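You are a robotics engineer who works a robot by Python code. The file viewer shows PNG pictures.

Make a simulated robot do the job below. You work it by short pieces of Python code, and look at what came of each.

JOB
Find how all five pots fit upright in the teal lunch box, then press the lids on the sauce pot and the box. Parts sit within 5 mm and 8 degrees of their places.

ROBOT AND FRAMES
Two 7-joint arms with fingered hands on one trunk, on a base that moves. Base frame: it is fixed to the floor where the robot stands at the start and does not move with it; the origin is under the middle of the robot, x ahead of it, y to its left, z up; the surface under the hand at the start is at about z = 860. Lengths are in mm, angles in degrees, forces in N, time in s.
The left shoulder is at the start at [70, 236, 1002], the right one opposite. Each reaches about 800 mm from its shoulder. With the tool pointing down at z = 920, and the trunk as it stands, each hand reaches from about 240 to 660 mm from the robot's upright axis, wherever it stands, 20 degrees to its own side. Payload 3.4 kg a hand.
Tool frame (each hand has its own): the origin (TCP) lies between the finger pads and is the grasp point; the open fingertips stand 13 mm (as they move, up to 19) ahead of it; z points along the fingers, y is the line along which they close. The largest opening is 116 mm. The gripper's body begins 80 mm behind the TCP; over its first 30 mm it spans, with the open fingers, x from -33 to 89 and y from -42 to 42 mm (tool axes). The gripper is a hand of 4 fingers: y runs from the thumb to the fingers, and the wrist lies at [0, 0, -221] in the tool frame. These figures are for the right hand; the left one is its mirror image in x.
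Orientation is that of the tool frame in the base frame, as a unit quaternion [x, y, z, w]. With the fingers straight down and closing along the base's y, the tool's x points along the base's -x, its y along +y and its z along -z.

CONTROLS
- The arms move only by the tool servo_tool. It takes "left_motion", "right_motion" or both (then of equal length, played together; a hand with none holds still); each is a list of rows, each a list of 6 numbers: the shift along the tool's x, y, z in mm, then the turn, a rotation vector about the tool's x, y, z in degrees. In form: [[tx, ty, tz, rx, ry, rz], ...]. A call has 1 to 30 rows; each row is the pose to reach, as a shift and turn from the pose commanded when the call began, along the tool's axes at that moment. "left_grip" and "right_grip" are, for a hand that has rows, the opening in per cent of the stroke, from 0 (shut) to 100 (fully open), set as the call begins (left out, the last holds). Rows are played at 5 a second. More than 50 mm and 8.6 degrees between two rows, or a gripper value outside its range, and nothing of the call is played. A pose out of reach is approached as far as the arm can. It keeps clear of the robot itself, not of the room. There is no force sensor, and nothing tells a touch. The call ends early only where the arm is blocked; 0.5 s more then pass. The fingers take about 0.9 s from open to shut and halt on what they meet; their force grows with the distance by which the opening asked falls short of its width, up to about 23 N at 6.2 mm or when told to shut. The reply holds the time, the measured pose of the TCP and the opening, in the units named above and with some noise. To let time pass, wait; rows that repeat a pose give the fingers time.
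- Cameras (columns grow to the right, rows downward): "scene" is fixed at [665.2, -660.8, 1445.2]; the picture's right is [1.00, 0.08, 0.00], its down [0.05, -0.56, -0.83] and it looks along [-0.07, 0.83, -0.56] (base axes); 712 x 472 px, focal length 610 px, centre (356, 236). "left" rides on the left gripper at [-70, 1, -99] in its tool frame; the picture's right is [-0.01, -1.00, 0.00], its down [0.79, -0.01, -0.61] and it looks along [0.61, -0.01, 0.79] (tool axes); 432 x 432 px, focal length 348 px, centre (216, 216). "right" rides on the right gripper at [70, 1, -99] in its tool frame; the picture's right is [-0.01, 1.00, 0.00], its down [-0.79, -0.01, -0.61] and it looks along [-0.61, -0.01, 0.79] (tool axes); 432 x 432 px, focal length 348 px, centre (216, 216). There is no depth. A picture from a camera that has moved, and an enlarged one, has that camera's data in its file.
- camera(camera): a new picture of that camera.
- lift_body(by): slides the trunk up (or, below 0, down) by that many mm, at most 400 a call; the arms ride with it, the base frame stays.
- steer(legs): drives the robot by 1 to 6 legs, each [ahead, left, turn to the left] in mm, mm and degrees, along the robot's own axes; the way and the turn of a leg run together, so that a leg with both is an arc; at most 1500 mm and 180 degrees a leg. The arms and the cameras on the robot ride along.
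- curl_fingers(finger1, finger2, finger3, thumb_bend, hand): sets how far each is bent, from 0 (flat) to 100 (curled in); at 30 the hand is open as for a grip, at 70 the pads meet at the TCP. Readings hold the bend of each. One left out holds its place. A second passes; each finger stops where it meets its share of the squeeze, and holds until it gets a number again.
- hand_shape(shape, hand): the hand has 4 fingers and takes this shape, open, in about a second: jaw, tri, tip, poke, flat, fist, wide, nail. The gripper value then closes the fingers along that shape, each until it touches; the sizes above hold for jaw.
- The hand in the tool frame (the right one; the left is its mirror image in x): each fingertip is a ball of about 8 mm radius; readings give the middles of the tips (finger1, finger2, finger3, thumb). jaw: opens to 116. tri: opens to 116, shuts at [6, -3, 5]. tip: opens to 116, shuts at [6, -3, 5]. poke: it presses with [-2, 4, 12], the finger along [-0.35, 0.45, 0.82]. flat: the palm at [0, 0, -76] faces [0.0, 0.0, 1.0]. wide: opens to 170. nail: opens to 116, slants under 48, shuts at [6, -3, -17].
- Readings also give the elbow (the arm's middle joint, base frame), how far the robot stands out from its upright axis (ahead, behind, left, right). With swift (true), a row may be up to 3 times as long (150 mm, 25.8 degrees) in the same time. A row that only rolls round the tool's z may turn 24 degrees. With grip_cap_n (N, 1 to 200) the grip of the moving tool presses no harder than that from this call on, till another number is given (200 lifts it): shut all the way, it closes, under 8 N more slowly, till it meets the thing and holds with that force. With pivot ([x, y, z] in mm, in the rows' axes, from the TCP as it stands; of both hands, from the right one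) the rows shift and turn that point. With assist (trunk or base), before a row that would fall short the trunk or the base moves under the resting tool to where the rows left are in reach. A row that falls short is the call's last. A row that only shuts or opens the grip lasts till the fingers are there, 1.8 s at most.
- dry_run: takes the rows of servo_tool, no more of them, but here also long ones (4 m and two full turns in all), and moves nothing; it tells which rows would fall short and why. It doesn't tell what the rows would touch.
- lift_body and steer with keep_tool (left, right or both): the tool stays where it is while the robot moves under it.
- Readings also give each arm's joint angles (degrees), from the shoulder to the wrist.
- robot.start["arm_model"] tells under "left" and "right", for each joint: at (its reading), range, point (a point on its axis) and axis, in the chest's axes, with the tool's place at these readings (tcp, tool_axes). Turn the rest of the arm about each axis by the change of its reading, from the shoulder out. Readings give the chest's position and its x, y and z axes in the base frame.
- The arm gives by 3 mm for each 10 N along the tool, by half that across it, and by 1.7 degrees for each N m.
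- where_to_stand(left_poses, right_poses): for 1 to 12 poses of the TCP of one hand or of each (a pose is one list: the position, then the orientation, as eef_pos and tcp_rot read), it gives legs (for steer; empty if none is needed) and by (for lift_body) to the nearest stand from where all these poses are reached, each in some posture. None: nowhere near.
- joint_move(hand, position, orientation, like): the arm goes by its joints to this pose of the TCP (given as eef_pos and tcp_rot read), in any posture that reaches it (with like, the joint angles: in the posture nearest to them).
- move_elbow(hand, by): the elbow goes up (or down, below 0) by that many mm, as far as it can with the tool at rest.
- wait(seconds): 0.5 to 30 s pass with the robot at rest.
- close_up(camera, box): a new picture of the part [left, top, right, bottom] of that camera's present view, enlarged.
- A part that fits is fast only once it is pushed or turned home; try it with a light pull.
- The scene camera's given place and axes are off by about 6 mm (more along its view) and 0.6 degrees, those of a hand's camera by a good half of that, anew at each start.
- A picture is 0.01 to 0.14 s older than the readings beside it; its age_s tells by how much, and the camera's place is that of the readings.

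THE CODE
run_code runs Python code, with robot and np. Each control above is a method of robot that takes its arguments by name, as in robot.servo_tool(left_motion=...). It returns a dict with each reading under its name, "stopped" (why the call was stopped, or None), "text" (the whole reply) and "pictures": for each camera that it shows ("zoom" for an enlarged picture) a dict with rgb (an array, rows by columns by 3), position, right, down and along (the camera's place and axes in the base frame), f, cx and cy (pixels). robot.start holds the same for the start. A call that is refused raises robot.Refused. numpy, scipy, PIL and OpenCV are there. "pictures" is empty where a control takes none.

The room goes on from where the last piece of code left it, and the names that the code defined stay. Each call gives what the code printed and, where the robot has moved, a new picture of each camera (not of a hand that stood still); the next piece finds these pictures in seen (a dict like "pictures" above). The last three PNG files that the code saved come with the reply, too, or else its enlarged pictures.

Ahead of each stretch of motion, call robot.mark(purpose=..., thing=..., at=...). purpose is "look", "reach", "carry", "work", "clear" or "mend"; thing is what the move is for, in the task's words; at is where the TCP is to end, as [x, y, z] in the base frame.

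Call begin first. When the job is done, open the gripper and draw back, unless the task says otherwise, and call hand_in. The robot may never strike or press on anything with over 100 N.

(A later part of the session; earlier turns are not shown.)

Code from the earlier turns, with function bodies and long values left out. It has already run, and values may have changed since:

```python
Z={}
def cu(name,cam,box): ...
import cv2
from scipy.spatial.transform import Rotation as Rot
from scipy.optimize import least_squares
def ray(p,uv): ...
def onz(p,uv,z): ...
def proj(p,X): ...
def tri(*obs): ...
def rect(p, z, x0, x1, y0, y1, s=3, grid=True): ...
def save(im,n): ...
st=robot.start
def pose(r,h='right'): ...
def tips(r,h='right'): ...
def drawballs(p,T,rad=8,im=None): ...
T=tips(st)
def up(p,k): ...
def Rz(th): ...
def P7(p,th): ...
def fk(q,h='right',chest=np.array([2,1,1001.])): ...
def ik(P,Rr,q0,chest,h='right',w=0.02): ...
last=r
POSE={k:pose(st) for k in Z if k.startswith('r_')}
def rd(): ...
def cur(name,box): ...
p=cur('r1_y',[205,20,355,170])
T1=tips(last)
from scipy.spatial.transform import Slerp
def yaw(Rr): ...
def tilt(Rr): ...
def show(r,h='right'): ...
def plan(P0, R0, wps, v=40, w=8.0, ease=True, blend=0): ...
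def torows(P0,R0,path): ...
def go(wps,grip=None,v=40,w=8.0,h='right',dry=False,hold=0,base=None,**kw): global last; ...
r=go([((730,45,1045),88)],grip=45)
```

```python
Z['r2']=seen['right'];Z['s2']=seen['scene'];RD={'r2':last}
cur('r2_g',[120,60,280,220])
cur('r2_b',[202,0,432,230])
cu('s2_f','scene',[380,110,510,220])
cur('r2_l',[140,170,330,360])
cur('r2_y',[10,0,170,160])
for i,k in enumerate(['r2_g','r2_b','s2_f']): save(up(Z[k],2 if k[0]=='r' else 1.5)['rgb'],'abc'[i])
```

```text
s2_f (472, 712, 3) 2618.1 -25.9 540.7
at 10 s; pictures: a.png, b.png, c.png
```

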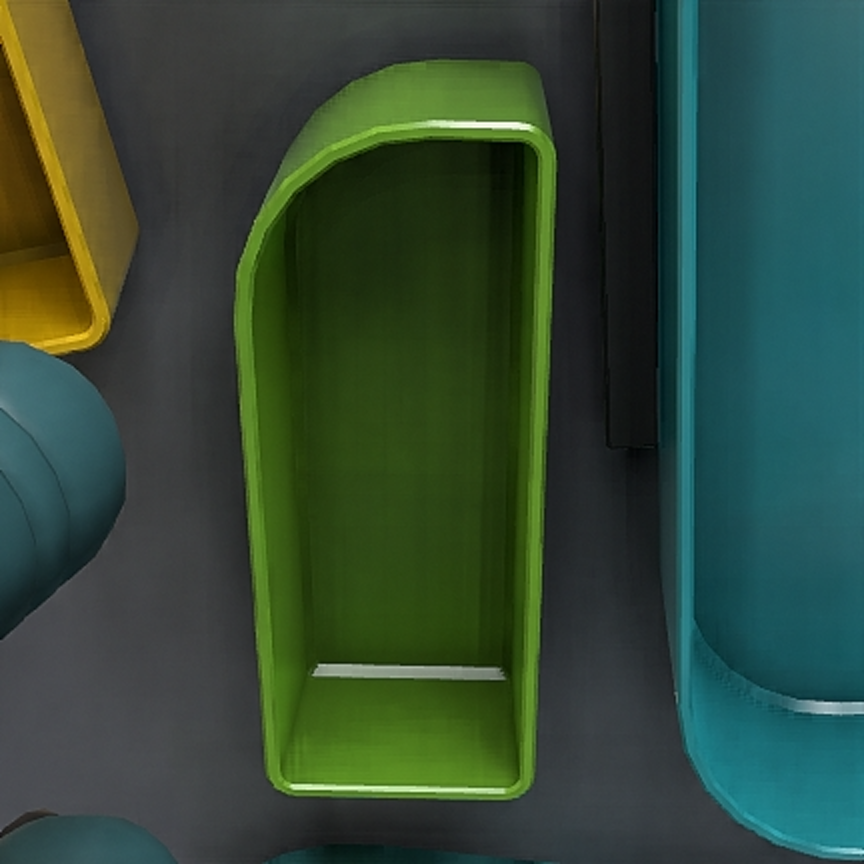

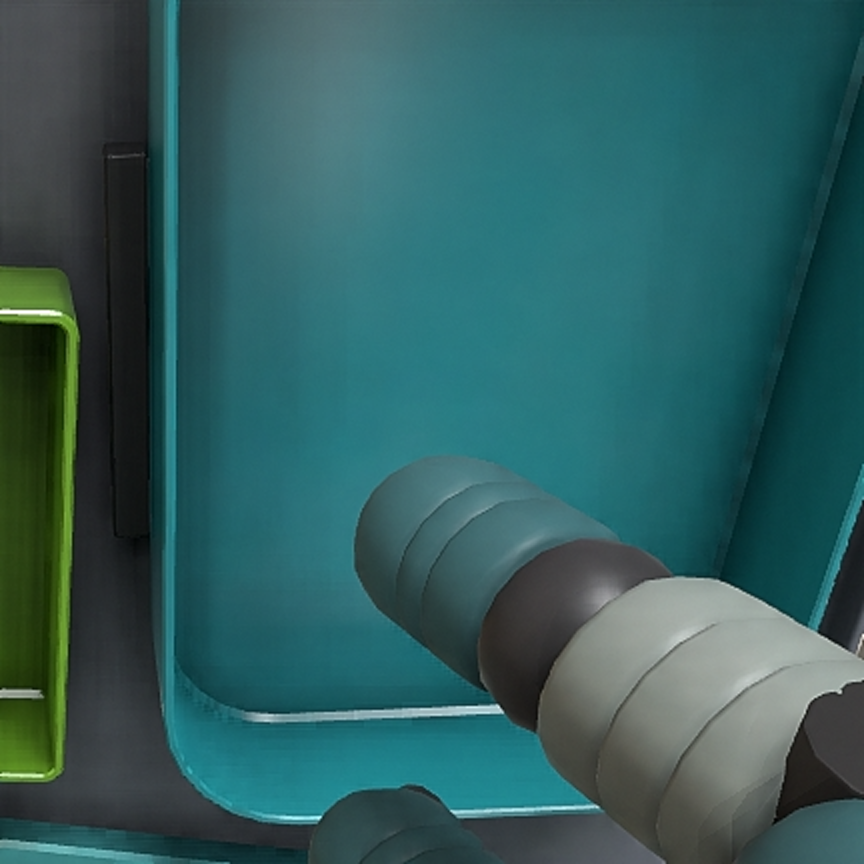

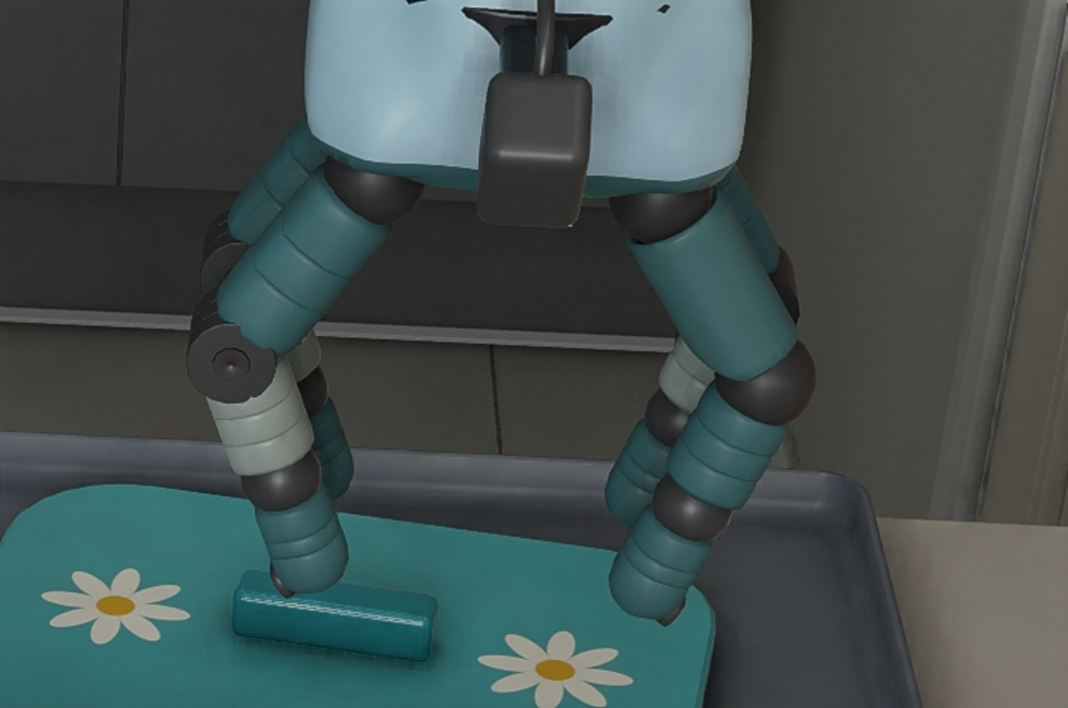

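```python
from scipy.spatial import ConvexHull
from scipy import ndimage as ndi
def outline(a,b,R,r,n=10,inset=0):
    # rectangle a (local x) by b (local y), centred; big radius at (+x,-y); R may be 4 radii
    rad=R if np.ndim(R) else [r,r,r,R]
    pts=[]
    for k,(sx,sy) in enumerate([(1,1),(-1,1),(-1,-1),(1,-1)]):
        q=max(rad[k]-inset,0.01);t=np.radians(90*k+np.linspace(0,90,n))
        pts.append(np.c_[sx*(a/2-inset-q)+q*np.cos(t),sy*(b/2-inset-q)+q*np.sin(t)])
    return np.vstack(pts)
def place(o,x,y,th,z):
    c,s=np.cos(np.radians(th)),np.sin(np.radians(th))
    return np.c_[x+c*o[:,0]-s*o[:,1],y+s*o[:,0]+c*o[:,1],np.full(len(o),z)]
def corr(p,c):
    A=np.array([p['right'],p['down'],p['along']],float).T
    u,_,vt=np.linalg.svd(A);A=u@vt
    B=A@Rot.from_rotvec(np.array(c[3:6]),degrees=True).as_matrix()
    q=dict(p);q['position']=np.array(p['position'])+A@np.array(c[:3]);q['right'],q['down'],q['along']=B.T;return q
HUE={'yellow':(17,32),'green':(33,60),'orange':(4,17),'pink':(150,175),'teal':(82,98)}
def cmask(p,name):
    hsv=cv2.cvtColor(cv2.GaussianBlur(np.ascontiguousarray(p['rgb']),(0,0),0.7),cv2.COLOR_RGB2HSV).astype(int)
    H,Sa,V=hsv[...,0],hsv[...,1],hsv[...,2]
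    if name=='red': return ((H<5)|(H>174))&(Sa>70)
    lo,hi=HUE[name];return (H>=lo)&(H<=hi)&(Sa>(90 if name=='pink' else 125))
def bound(p,name,step=6,seed=None):
    m=cmask(p,name);lab,n=ndi.label(m)
    if n==0: return np.zeros((0,2))
    m=ndi.binary_fill_holes(lab==1+np.argmax(ndi.sum(m,lab,range(1,n+1))))
    c=max(cv2.findContours(m.astype(np.uint8),cv2.RETR_EXTERNAL,cv2.CHAIN_APPROX_NONE)[0],key=len)[:,0,:].astype(float)
    im=p['rgb'].astype(np.float32);out=[];N=len(c);H,W=m.shape
    for i in range(0,N,step):
        t=c[(i+4)%N]-c[i-4];
        if np.linalg.norm(t)<1: continue
        t/=np.linalg.norm(t);nn=np.array([-t[1],t[0]])
        if not(7<c[i,0]<W-8 and 7<c[i,1]<H-8): continue
        s=np.arange(-4,4.01,.25);xy=c[i]+s[:,None]*nn
        pr_=np.stack([ndi.map_coordinates(im[...,k],[xy[:,1],xy[:,0]],order=1) for k in range(3)],1)
        ch=pr_-pr_.mean(1,keepdims=True)
        a,b=ch[:4].mean(0),ch[-4:].mean(0)
        if min(np.linalg.norm(a),np.linalg.norm(b))>14: continue   # only against grey
        g=np.linalg.norm(ndi.gaussian_filter1d(pr_,2,axis=0,order=1),axis=1)
        wv=np.maximum(g-0.6*g.max(),0);out.append(c[i]+nn*(wv@s)/wv.sum()+.5)
    return np.array(out).reshape(-1,2)
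def hulld(uv,pts):
    e=ConvexHull(uv).equations;return (pts@e[:,:2].T+e[:,2]).max(1)
OBS=[]
for k,names in {'s_near':['pink','orange'],'s_gy':['green','yellow'],'r_near':['pink','orange'],'r_y':['yellow'],'r1_o':['orange'],'r1_y':['yellow'],'r2_g':['green'],'r2_y':['yellow']}.items():
    for n in names: OBS.append((k,n,bound(Z[k],n)))
print([(k,n,len(b)) for k,n,b in OBS])
POT={'yellow':[818,17,8,42,118,27],'green':[748,97,-2,42,104,27],'pink':[682,-105,20,65,79,27],'orange':[795,-163,98,77,81,27]}
names=list(POT)
def unpack(x):
    return x[:6],x[6:12],{n:x[12+6*i:18+6*i] for i,n in enumerate(names)},x[36],x[37],x[38:44]
def camof(k,cr,cs,c0=None):
    p=corr(Z[k],cs if k[0]=='s' else cr)
    if c0 is not None and k.startswith('r_'): p=corr(p,c0)
    return p
def potpts(v,zt,zb):
    o=outline(v[3],v[4],v[5],4);ob=outline(v[3],v[4],v[5],4,inset=0.4)
    return np.vstack([place(o,*v[:3],zt-0.3),place(ob,*v[:3],zb+0.3)])
TIPOBS=[('s_tips',T[1],(488,122)),('s_tips',T[2],(378,394)),('s_tips',T[3],(219,386)),('s1_tips',T1[0],(217,173)),('s1_tips',T1[1],(343,178)),('s1_tips',T1[2],(401,403)),('s1_tips',T1[3],(254,395))]
def res(x):
    cr,cs,pp,zt,zb,c0=unpack(x);out=[]
    for k,n,b in OBS:
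        p=camof(k,cr,cs,c0);d=hulld(proj(p,potpts(pp[n],zt,zb)),b)
        sc=np.linalg.norm(np.r_[pp[n][:2],zt]-p['position'])/p['f']
        d=d*sc/0.3;out.append(np.sign(d)*np.sqrt(2*np.log1p(d*d/2))*0.4)
    for k,X,uv in TIPOBS: out.append((proj(camof(k,cr,cs),X)[0]-uv)/10)
    out+=[cr/np.array([3,3,5,.35,.35,.35]),cs/np.array([6,6,10,.6,.6,.6]),c0/np.array([1,1,1,.1,.1,.1])]
    return np.concatenate(out)
x0=np.r_[np.zeros(6),[10,0,0,0,0,0],np.concatenate([POT[n] for n in names]),898,862,np.zeros(6)]
sol=least_squares(res,x0,x_scale='jac');CR,CS,PP,ZT,ZB,C0=unpack(sol.x)
np.set_printoptions(precision=2)
print(CR,CS,C0,ZT,ZB,sol.cost);[print(n,PP[n]) for n in names]
print(np.sqrt(np.diag(np.linalg.inv(sol.jac.T@sol.jac))))
def draw(p,curves,pts=None,k=1,col=(255,255,255)):
    q=up(p,k) if k!=1 else p;im=q['rgb'].copy()
    for c in curves: cv2.polylines(im,[np.round((proj(q,c)-.5)*16).astype(np.int32)],True,col,1,cv2.LINE_AA,4)
    if pts is not None:
        for u in pts*k: cv2.circle(im,(int(u[0]),int(u[1])),1,(255,0,0),-1)
    return im
def pc(v,zt,zb): o=outline(v[3],v[4],v[5],4);return [place(o,*v[:3],zt),place(o,*v[:3],zb)]
ims=[]
for k in ['r2_g','r1_y','r_near','r2_y','r1_o','r_y']:
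    ims.append(draw(camof(k,CR,CS,C0),sum([pc(PP[n],ZT,ZB) for kk,n,b in OBS if kk==k],[]),np.vstack([b for kk,n,b in OBS if kk==k])))
save(np.vstack([np.hstack(ims[:3]),np.hstack(ims[3:])]),'a')
save(np.hstack([draw(camof(k,CR,CS),sum([pc(PP[n],ZT,ZB) for kk,n,b in OBS if kk==k],[])) for k in ['s_near','s_gy']]),'b')
```

```text
[('s_near', 'pink', 104), ('s_near', 'orange', 150), ('s_gy', 'green', 82), ('s_gy', 'yellow', 124), ('r_near', 'pink', 110), ('r_near', 'orange', 93), ('r_y', 'yellow', 109), ('r1_o', 'orange', 166), ('r1_y', 'yellow', 163), ('r2_g', 'green', 149), ('r2_y', 'yellow', 116)]
[-0.95  0.83 -4.25 -0.   -0.07 -0.01] [ 2.51  6.5  -2.39  0.2   0.88 -0.56] [ 0.44 -0.28  0.1  -0.03  0.04  0.08] 901.5339662542635 865.8217449548517 71.84981926475416
yellow [816.77  17.98   8.16  42.6  117.82  27.43]
green [749.82  98.59  -3.94  43.73 106.19  27.78]
pink [ 683.26 -104.23   19.71   67.61   82.78   27.51]
orange [ 794.27 -165.49   97.75   77.47   82.37   26.38]
[0.74 0.99 1.09 0.12 0.15 0.15 2.3  1.44 2.41 0.09 0.16 0.12 0.45 0.43 0.2  0.2  0.47 0.6  0.46 0.57 0.22 0.22 0.58 0.75 0.34 0.33 0.27 0.3  0.35
 0.72 0.57 0.52 0.22 0.29 0.29 0.56 1.34 1.39 0.83 0.75 0.81 0.09 0.08 0.06]
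at 10 s; pictures: a.png, b.png
```

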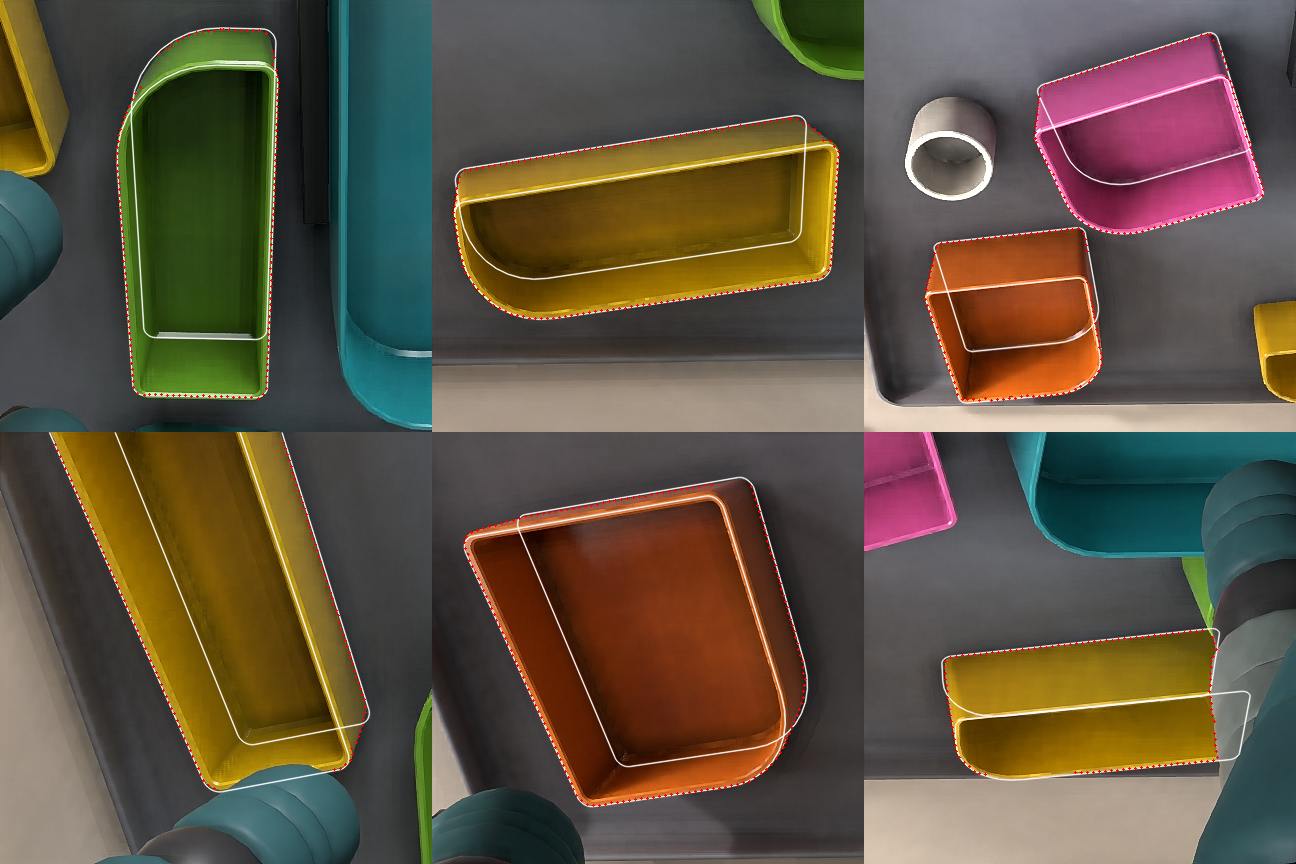

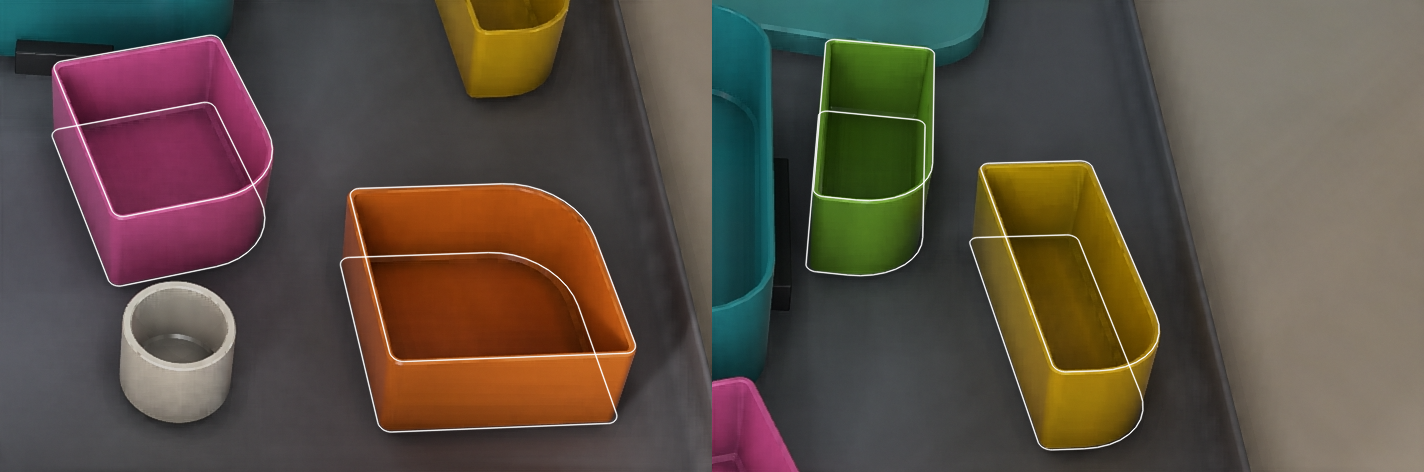

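```python
def dense(o,step=3):
    o=np.vstack([o,o[:1]]);s=np.r_[0,np.cumsum(np.linalg.norm(np.diff(o,axis=0),axis=1))]
    t=np.arange(0,s[-1],step);return np.c_[np.interp(t,s,o[:,0]),np.interp(t,s,o[:,1])]
def cam(k): return camof(k,CR,CS,C0)
def ridge(p,C,rng=3.0,width=2.0,thr=4):
    # bright line near the closed 3D curve C
    uv=proj(p,C);g=cv2.cvtColor(np.ascontiguousarray(p['rgb']),cv2.COLOR_RGB2HSV)[...,2].astype(np.float32);H,W=g.shape;out=[]
    for i in range(len(C)):
        t=uv[(i+1)%len(C)]-uv[i-1];t/=np.linalg.norm(t);nn=np.array([-t[1],t[0]])
        k=p['f']/np.linalg.norm(C[i]-p['position']);m=rng*k+width*k+2
        if not(m<uv[i,0]<W-m and m<uv[i,1]<H-m): continue
        s=np.arange(-m,m,.25);xy=uv[i]+s[:,None]*nn-.5
        v=np.mean([ndi.map_coordinates(g,[xy[:,1]+j*t[1],xy[:,0]+j*t[0]],order=1) for j in (-2,-1,0,1,2)],0)
        v=ndi.gaussian_filter1d(v,max(1.5,width*k*4*0.2));d=int(width*k*4*0.8)
        sc=v-np.maximum(np.roll(v,d),np.roll(v,-d));sc[np.abs(s)>rng*k]=-99;j=sc.argmax()
        if sc[j]>thr: out.append(uv[i]+s[j]*nn)
    return np.array(out).reshape(-1,2)
def boxc(v,inset=1.0,z=None): return place(dense(outline(v[3],v[4],[v[5]]*4,0,inset=inset)),*v[:3],v[6] if z is None else z)
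BX=np.array([641,69,0,140,198,32,914.])
ks=['s_box','r_box','r_y','r2_b']
for it,rng in enumerate([6,4,2.5,2]):
    ob=[(k,ridge(cam(k),boxc(BX),rng)) for k in ks]
    def rb(v): return np.concatenate([hulld(proj(cam(k),boxc(v)),b)*np.linalg.norm(np.r_[v[:2],v[6]]-cam(k)['position'])/Z[k]['f'] for k,b in ob if len(b)])
    s=least_squares(rb,BX,loss='cauchy',f_scale=0.6);BX=s.x;print(BX,[len(b) for k,b in ob],np.median(np.abs(s.fun)))
ims=[draw(cam(k),[boxc(BX,0),boxc(BX,0,ZB)],b) for k,b in ob]
save(np.hstack(ims[1:]),'a');save(up({**Z['s_box'],'rgb':ims[0]},1.5)['rgb'],'b')
print('sauce rim',tri((cam('s_red'),(547,219)),(cam('r_near'),(86,165))))
print('red knob top',tri((cam('s_red'),(122,200)),(cam('r_red'),(214,237))))
print('red disk',tri((cam('s_red'),(124,226)),(cam('r_red'),(219,214))))
save(up(Z['r2_l'],2)['rgb'],'c')
```

```text
[640.01  63.53   0.44 137.13 195.91  30.79 909.5 ] [130, 53, 34, 48] 0.1536457710833285
[640.01  63.67   0.47 137.16 197.07  31.67 909.4 ] [196, 86, 35, 80] 0.12472347024012599
[640.01  63.68   0.46 137.18 197.08  31.74 909.39] [196, 86, 33, 79] 0.13741547539653798
[640.01  63.68   0.47 137.17 197.07  31.7  909.39] [196, 86, 33, 80] 0.13465094270081415
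sauce rim (array([ 689.19, -191.98,  891.49]), [0.0, 0.0])
red knob top (array([ 591.74, -183.19,  877.79]), [0.3, 0.3])
red disk (array([ 591.77, -183.06,  868.51]), [0.0, 0.0])
at 10 s; pictures: a.png, b.png, c.png
```

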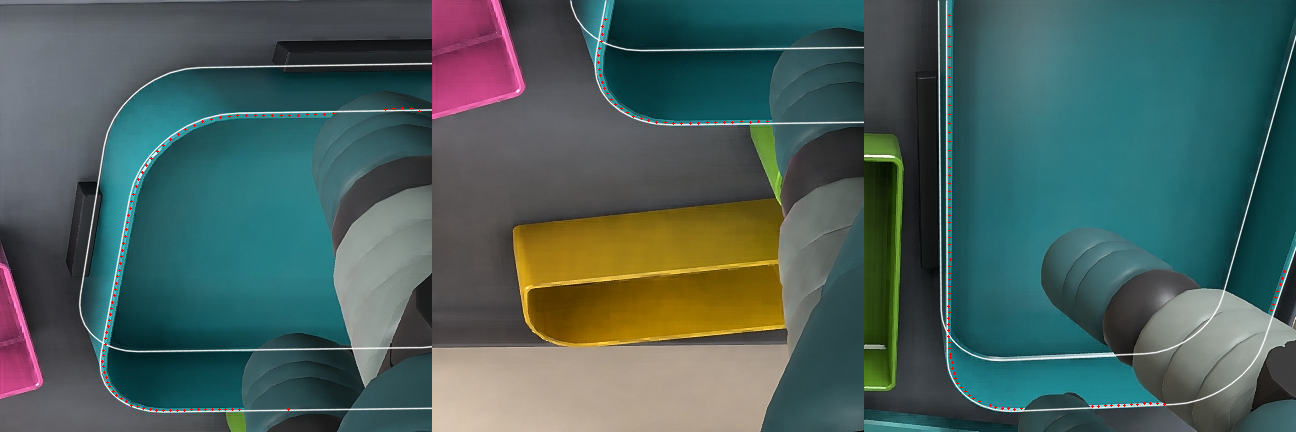

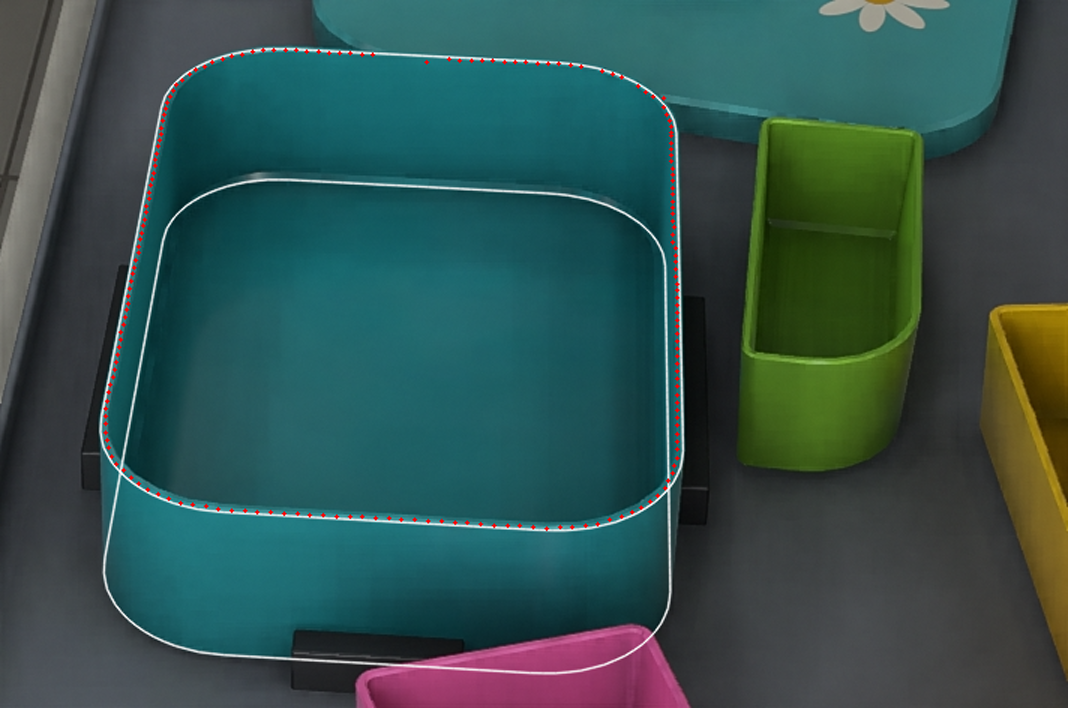

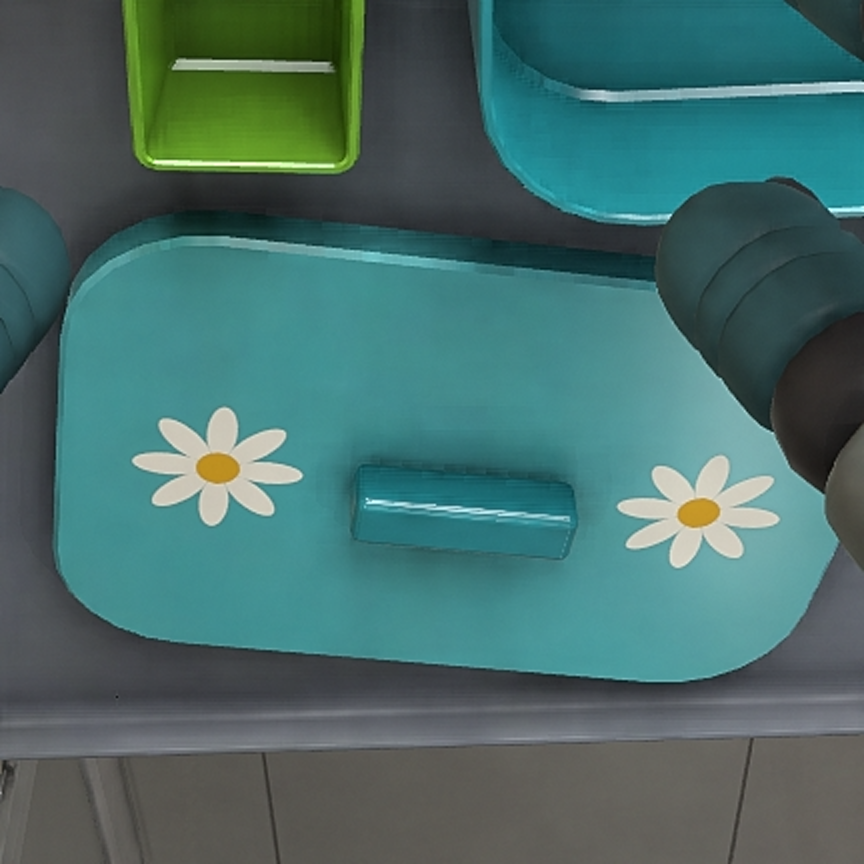

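```python
def loc(v,xy): return place(np.atleast_2d(np.array(xy,float)),v[0],v[1],v[2],0)[0,:2]
TGT={'yellow':(-43.0,35.0,180),'pink':(-23.0,-60.2,-90),'green':(42.5,-40.7,0),'orange':(22.9,55.0,90),'sauce':(-0.5,-5.0,0)}
v=PP['yellow'];g=loc(v,(-v[3]/2+1,0));print(g)
robot.mark(purpose='reach',thing='yellow pot',at=[float(g[0]),float(g[1]),895.5])
r=go([((g[0]-6,g[1]+2,975),90+v[2]),((g[0],g[1],928),90+v[2])],grip=13)
Z['r3']=r['pictures']['right'];RD['r3']=r
```

```text
[796.68  15.1 ]
stop None t 12.0 P [797.6  13.3 927.3] yaw 98.3 tilt [0.24 0.1 ] gap 16.4 q [101.0, 18.9, -115.7, 77.2, -74.3, 71.1, 45.1]
   tips [[19.1, 15.5, 4.4], [-18.9, 15.2, 3.7], [-19.6, -15.0, 3.6], [19.7, -15.8, 3.4]] [65.0, 65.0, 65.0, 64.0]
Traceback (most recent call last):
  File "code16", line 7, in <module>
    Z['r3']=r['pictures']['right'];RD['r3']=r
            ~~~~~~~~~~~~~^^^^^^^^^
KeyError: 'right'
at 12 s; pictures: scene, right
```

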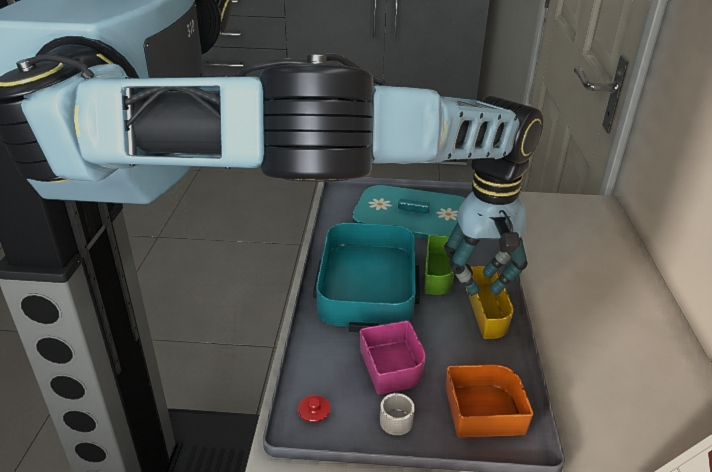

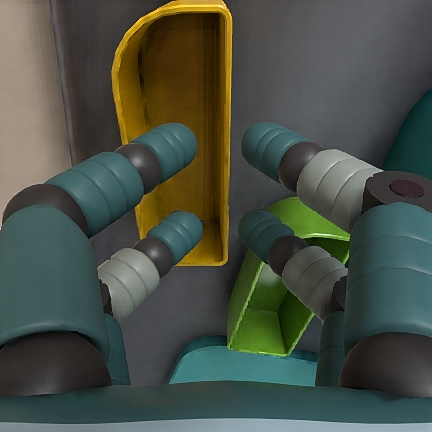

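```python
Z['r3']=seen['right'];RD['r3']=last
p=cam('r3')
im=draw(p,pc(PP['yellow'],ZT,ZB)[:1]+pc(PP['green'],ZT,ZB)[:1]+[boxc(BX,0)],k=2)
im=drawballs(up(p,2),tips(last),im=im);save(im,'a')
cu('s3','scene',[430,200,560,320]);save(drawballs(cam('s3'),tips(last)),'b')
P_,R_=pose(last);print(R_.inv().apply(np.array(Z['r3']['position'])-P_),[R_.inv().apply(Z['r3'][k]) for k in ('right','down','along')])
```

```text
s3 (472, 712, 3) 2399.9 -190.7 141.6
[ 69.18  -1.57 -99.17] [array([-0.01,  1.  , -0.  ]), array([-0.8 , -0.01, -0.61]), array([-0.61, -0.  ,  0.8 ])]
at 12 s; pictures: a.png, b.png
```

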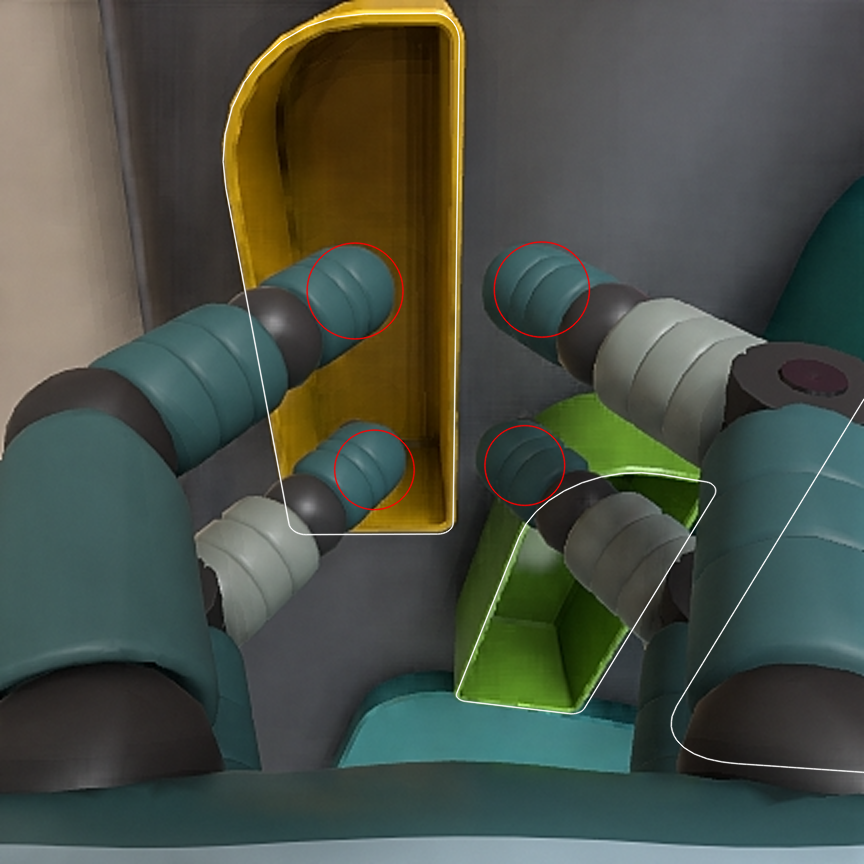

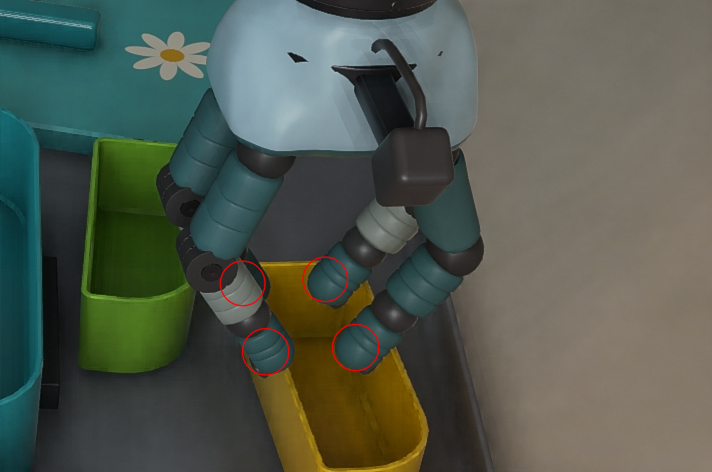

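```python
for i in range(4):
    p=robot.camera(camera='right')['pictures']['right'];print(p['position'],p['right'],p['along'])
print(Z['r3']['position'],last['right_eef_pos'],last['right_tcp_rot'])
print(robot.dry_run(right_motion=[[0,0,0,0,0,0]])['text'], tips(last))
for k,r_ in [('r0',st),('r2',RD['r2']),('r3',RD['r3'])]:
    P_,R_=pose(r_);print(R_.inv().apply(np.array(Z[k]['position'])-P_),[np.round(R_.inv().apply(Z[k][a]),4).tolist() for a in ('right','along')])
P_,R_=pose(st,'left');p=st['pictures']['left'];print(R_.inv().apply(np.array(p['position'])-P_),[np.round(R_.inv().apply(p[a]),4).tolist() for a in ('right','along')])
for r_ in (st,RD['r2'],RD['r3']):
    p_,Rm,_=fk(r_['right_joint angles'],'right',np.zeros(3));print(np.array(r_['chest position'])+np.array(r_['chest axes']).T@p_,r_['right_eef_pos'],r_['chest position'])
```

```text
[ 808.7  -55.1 1026.4] [-0.99 -0.13 -0.  ] [-0.08  0.6  -0.79]
[ 808.7  -55.1 1026.4] [-0.99 -0.13 -0.  ] [-0.08  0.6  -0.79]
[ 808.7  -55.1 1026.4] [-0.99 -0.13 -0.  ] [-0.08  0.6  -0.79]
[ 808.7  -55.1 1026.4] [-0.99 -0.13 -0.  ] [-0.08  0.6  -0.79]
[ 808.7  -55.1 1026.4] [797.6, 13.3, 927.3] [0.756, -0.654, 0.001, -0.002]
every row is in reach
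right fingertips at the last pose, as now bent (base frame): [[787.0, -5.0, 923.0], [781.0, 32.0, 923.0], [811.0, 37.0, 923.0], [817.0, -1.0, 923.0]] [[785.03  -7.82 922.81]
 [779.85  29.82 923.56]
 [809.64  34.86 923.79]
 [816.08  -3.92 923.95]]
[ 68.    -1.14 -99.36] [[-0.006, 1.0, -0.0001], [-0.6076, -0.0036, 0.7943]]
[ 70.4   -0.88 -99.3 ] [[-0.0087, 0.9999, -0.001], [-0.6066, -0.0045, 0.7949]]
[ 69.18  -1.57 -99.17] [[-0.0108, 1.0, -0.0022], [-0.6059, -0.0049, 0.7955]]
[-68.4  -0.6 -99.8] [[-0.0094, -0.9999, -0.0034], [0.6072, -0.0085, 0.7945]]
[ 505.74 -135.14 1117.77] [509.1, -135.9, 1116.5] [1.9, 0.9, 1001.1]
[ 725.32   43.66 1050.17] [726.7, 44.9, 1048.4] [268.6, 98.7, 1202.2]
[796.73  13.66 929.64] [797.6, 13.3, 927.3] [268.7, 98.6, 1202.2]
at 12 s; pictures: scene
```

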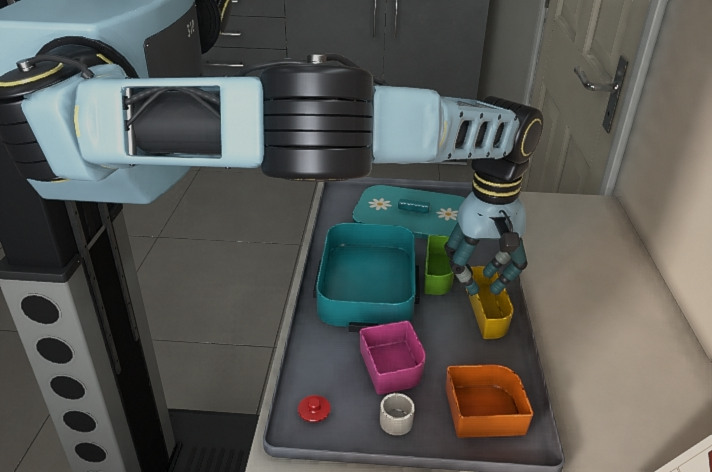

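```python
# camera axes in the tool frame (as given), averaged
al=np.array([-0.6067,-0.0055,0.7949]);ri=np.array([-0.009,1.0,-0.0]);al/=np.linalg.norm(al);ri-=al*(ri@al);ri/=np.linalg.norm(ri)
ACT=np.array([ri,np.cross(al,ri),al]).T
def toolR(p):
    A=np.array([p['right'],p['down'],p['along']],float).T
    return Rot.from_matrix(A@ACT.T)
p=up(cam('r3'),2);Rt=toolR(Z['r3'])
tl=np.array([[19,-15.4,3.8],[19,15.4,3.8],[-19,-15.4,3.8],[-19,15.4,3.8]]);ob=np.array([(346,291),(531,291),(365,463),(517,465)])
s=least_squares(lambda t:np.r_[(proj(p,t+Rt.apply(tl))-ob).ravel()/4,(t-pose(last)[0])/2],pose(last)[0]);print(s.x,s.fun)
OFF=Rt.inv().apply(np.array(Z['r3']['position'])-s.x);print(OFF)
def snap(name=None):
    p=robot.camera(camera='right')['pictures']['right']
    if name: Z[name]=p
    return p
def here():
    p=snap();Rt=toolR(p);return np.array(p['position'])-Rt.apply(OFF),Rt
def mv(wps,**kw):
    r=go(wps,base=here(),**kw)
    if not kw.get('dry'):
        P,Rr=here();print('   by camera',P,'yaw %.2f'%yaw(Rr),tilt(Rr))
    return r
print(here()[0],yaw(here()[1]),tilt(here()[1]))
```

```text
[799.36  13.31 927.01] [ 0.48  0.14  0.13 -0.25 -0.35  0.48 -0.03 -0.28  0.88  0.   -0.15]
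[ 69.03   0.27 -99.4 ]
[799.36  13.31 927.01] 98.16956855645935 [0.12 0.03]
at 12 s; pictures: none, as the robot has not moved
```

```python
r=mv([((g[0]-0.3,g[1],912),90+v[2]),((g[0]-0.3,g[1],895),90+v[2])],v=14)
r=robot.servo_tool(right_motion=[[0,0,0,0,0,0]],right_grip=0);last=r;show(r)
p=snap('r4');print(here()[0])
save(draw(cam('r4'),pc(PP['yellow'],ZT,ZB)[:1],k=2),'a')
```

```text
stop None t 13.4 P [795.5  17.8 895.4] yaw 98.3 tilt [0.24 0.1 ] gap 14.9 q [97.6, 17.5, -117.0, 76.2, -76.4, 68.0, 46.0]
   tips [[19.0, 16.1, 4.6], [-19.1, 15.0, 4.7], [-18.9, -15.7, 4.4], [19.4, -15.3, 5.2]] [65.0, 65.0, 65.0, 65.0]
   by camera [796.3   16.48 895.27] yaw 98.25 [0.26 0.02]
stop None t 14.6 P [795.6  17.8 895.1] yaw 98.3 tilt [0.24 0.1 ] gap 0.2 q [97.6, 17.5, -117.0, 76.2, -76.4, 67.9, 46.0]
   tips [[18.8, 7.1, 4.6], [-18.8, 5.8, 4.5], [-18.8, -6.4, 4.1], [18.6, -5.8, 3.9]] [70.0, 71.0, 71.0, 70.0]
[796.4   16.49 895.08]
at 15 s; pictures: scene, right, a.png
```

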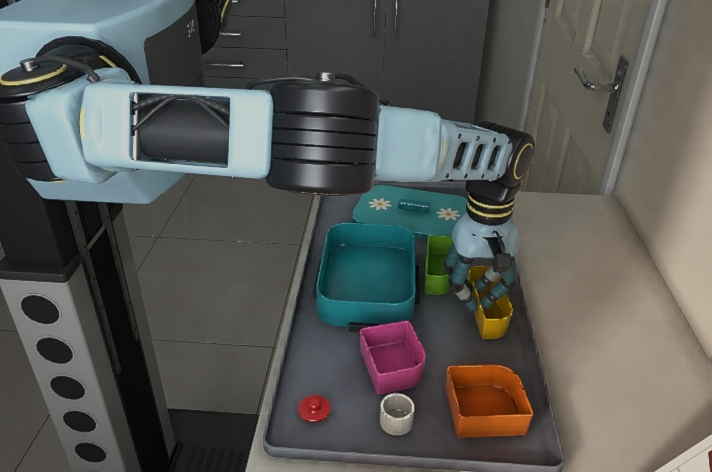

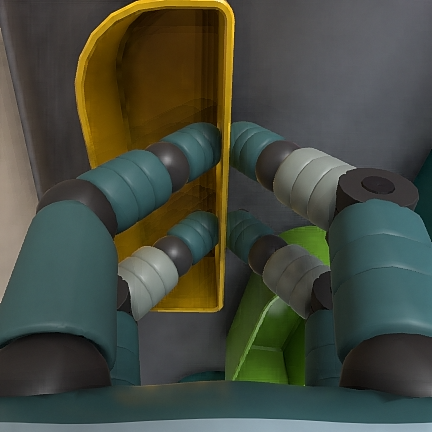

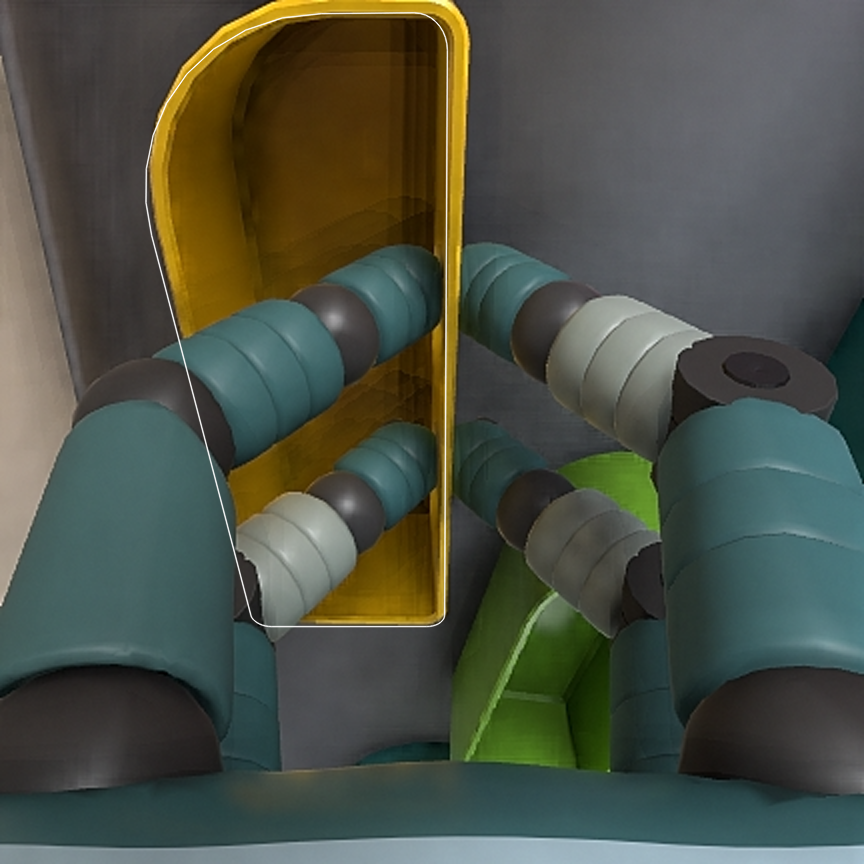

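```python
def tgt(n):
    t=TGT[n];return np.r_[loc(BX,t[:2]),t[2]+BX[2]]
t=tgt('yellow');e=loc(t,(-20.3,1.2));print(t,e)
P,Rr=here()
wp=[((P[0],P[1],935),98.2),((P[0]-15,P[1]+5,968),112),((705,60,985),185),((e[0]+8,e[1]-3,968),258),((e[0],e[1],950),t[2]+90)]
mv(wp,dry=True,v=30,w=8.3)
robot.mark(purpose='carry',thing='yellow pot',at=[float(e[0]),float(e[1]),898])
r=mv(wp,v=30,w=8.3)
snap('r5');save(draw(cam('r5'),pc(np.r_[t,PP['yellow'][3:]],ZT+55,ZB)[:1]+[boxc(BX,0)],k=2),'a')
```

```text
[596.73  98.33 180.47] [617.04  97.3 ]
24 every row is in reach
right fingertips at the last pose, as now bent (base frame): [[623.0, 117.0, 946.0], [623.0, 79.0, 946.0], [610.0, 79.0, 946.0], [610.0, 117.0, 947.0]]
stop None t 20.1 P [617.3  97.1 950.1] yaw 270.5 tilt [-0.24  0.08] gap 0.2 q [100.3, 18.5, -104.7, 113.2, -85.3, 75.8, -87.7]
   tips [[18.8, 7.1, 4.6], [-18.8, 5.8, 4.5], [-18.8, -6.4, 4.1], [18.8, -5.3, 3.8]] [71.0, 71.0, 71.0, 71.0]
   by camera [618.05  98.44 949.92] yaw 270.53 [-0.13 -0.02]
at 20 s; pictures: scene, right, a.png
```

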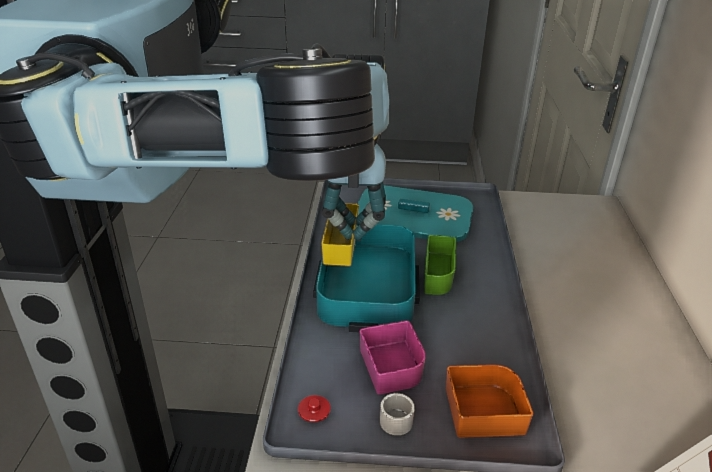

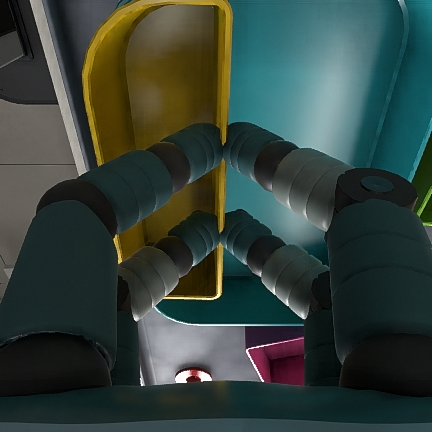

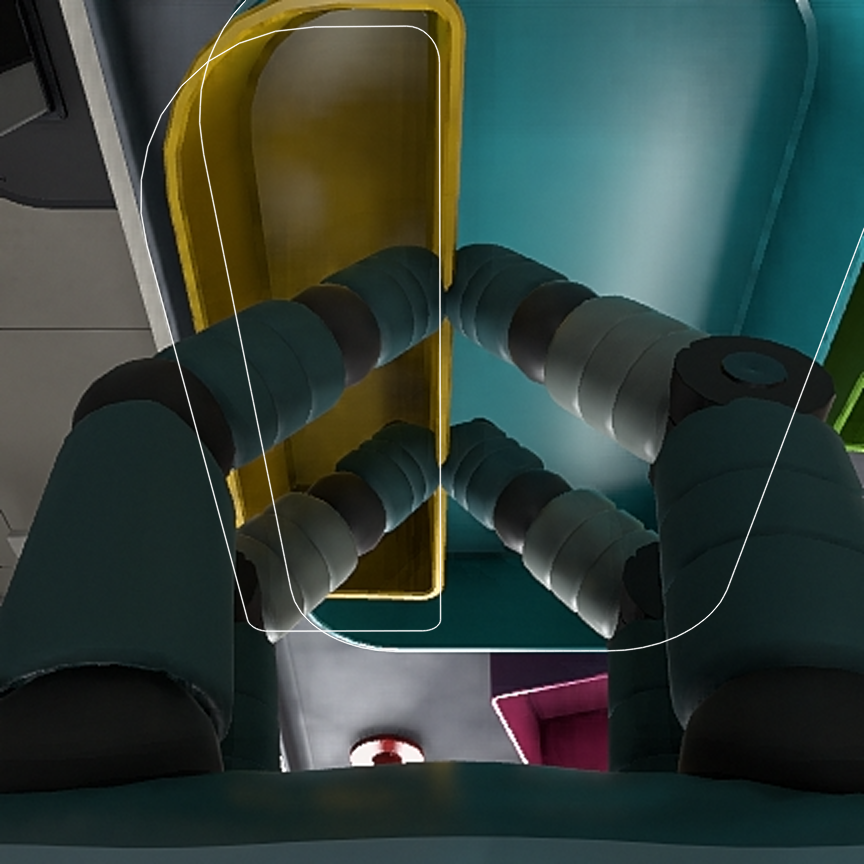

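```python
cu('s5','scene',[290,180,410,290]);cur('r5z',[70,0,290,310])
def bound2(p,name,step=6,avoid=()):
    m=cmask(p,name);m=ndi.binary_opening(m,iterations=1)
    lab,n=ndi.label(m);sz=ndi.sum(m,lab,range(1,n+1));m=np.isin(lab,1+np.where(sz>0.02*sz.max())[0])
    pts=np.argwhere(m)[:,::-1].astype(np.float32);hull=cv2.convexHull(pts)[:,0,:]
    b=np.argwhere(m&~ndi.binary_erosion(m,border_value=1))[:,::-1].astype(float)
    e=ConvexHull(hull).equations;D=b@e[:,:2].T+e[:,2];j=D.argmax(1);ok=D.max(1)>-1.5
    b=b[ok];nn=e[j[ok],:2];H,W=m.shape;im=p['rgb'].astype(np.float32);out=[]
    for c,n_ in list(zip(b,nn))[::step]:
        if not(5<c[0]<W-6 and 5<c[1]<H-6): continue
        s=np.arange(-4,4.01,.25);xy=c+s[:,None]*n_
        pr_=np.stack([ndi.map_coordinates(im[...,k],[xy[:,1],xy[:,0]],order=1) for k in range(3)],1)
        gq=np.linalg.norm(ndi.gaussian_filter1d(pr_,2,axis=0,order=1),axis=1)
        wv=np.maximum(gq-0.6*gq.max(),0);out.append(c+n_*(wv@s)/wv.sum()+.5)
    return np.array(out).reshape(-1,2)
HP=35.2
def pot6(n,x,inset=0):
    v=PP[n];o=outline(v[3],v[4],v[5],4,inset=inset);Rr=Rot.from_euler('z',x[5],degrees=True);Rr=Rot.from_rotvec([x[3],x[4],0],degrees=True)*Rr
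    return [Rr.apply(np.c_[o,np.full(len(o),z)])+x[:3] for z in (0,-HP)]
def fit6(n,keys,x0,free=(0,1,2,3,4,5),showit=True):
    ob=[(k,bound2(Z[k],n)) for k in keys];x0=np.array(x0,float);free=list(free)
    def f(y):
        x=x0.copy();x[free]=y;X=np.vstack(pot6(n,x))
        return np.concatenate([hulld(proj(cam(k),X),b)*np.linalg.norm(x[:3]-cam(k)['position'])/Z[k]['f'] for k,b in ob]+[(y-x0[free])*0.02])
    y=x0[free]
    for sc in (3,1,0.4): s=least_squares(f,y,loss='cauchy',f_scale=sc);y=s.x
    x=x0.copy();x[free]=y;print(n,'rim centre, tilt, yaw',x,'med',np.median(np.abs(s.fun)).round(2))
    if showit:
        ims=[draw(cam(k),pot6(n,x)+[boxc(BX,0)],b) for k,b in ob]
        ims=[cv2.resize(i,(int(i.shape[1]*700/i.shape[0]),700),interpolation=cv2.INTER_CUBIC) for i in ims]
        save(np.hstack(ims),'fit')
    return x
x=fit6('yellow',['r5z','s5'],[t[0],t[1],950,0,0,t[2]])
save(up(Z['s5'],1.5)['rgb'],'a')
```

```text
s5 (472, 712, 3) 2618.1 381.7 240.3
yellow rim centre, tilt, yaw [596.72 101.27 948.1   -0.75  -0.13 178.05] med 0.25
at 20 s; pictures: fit.png, a.png
```

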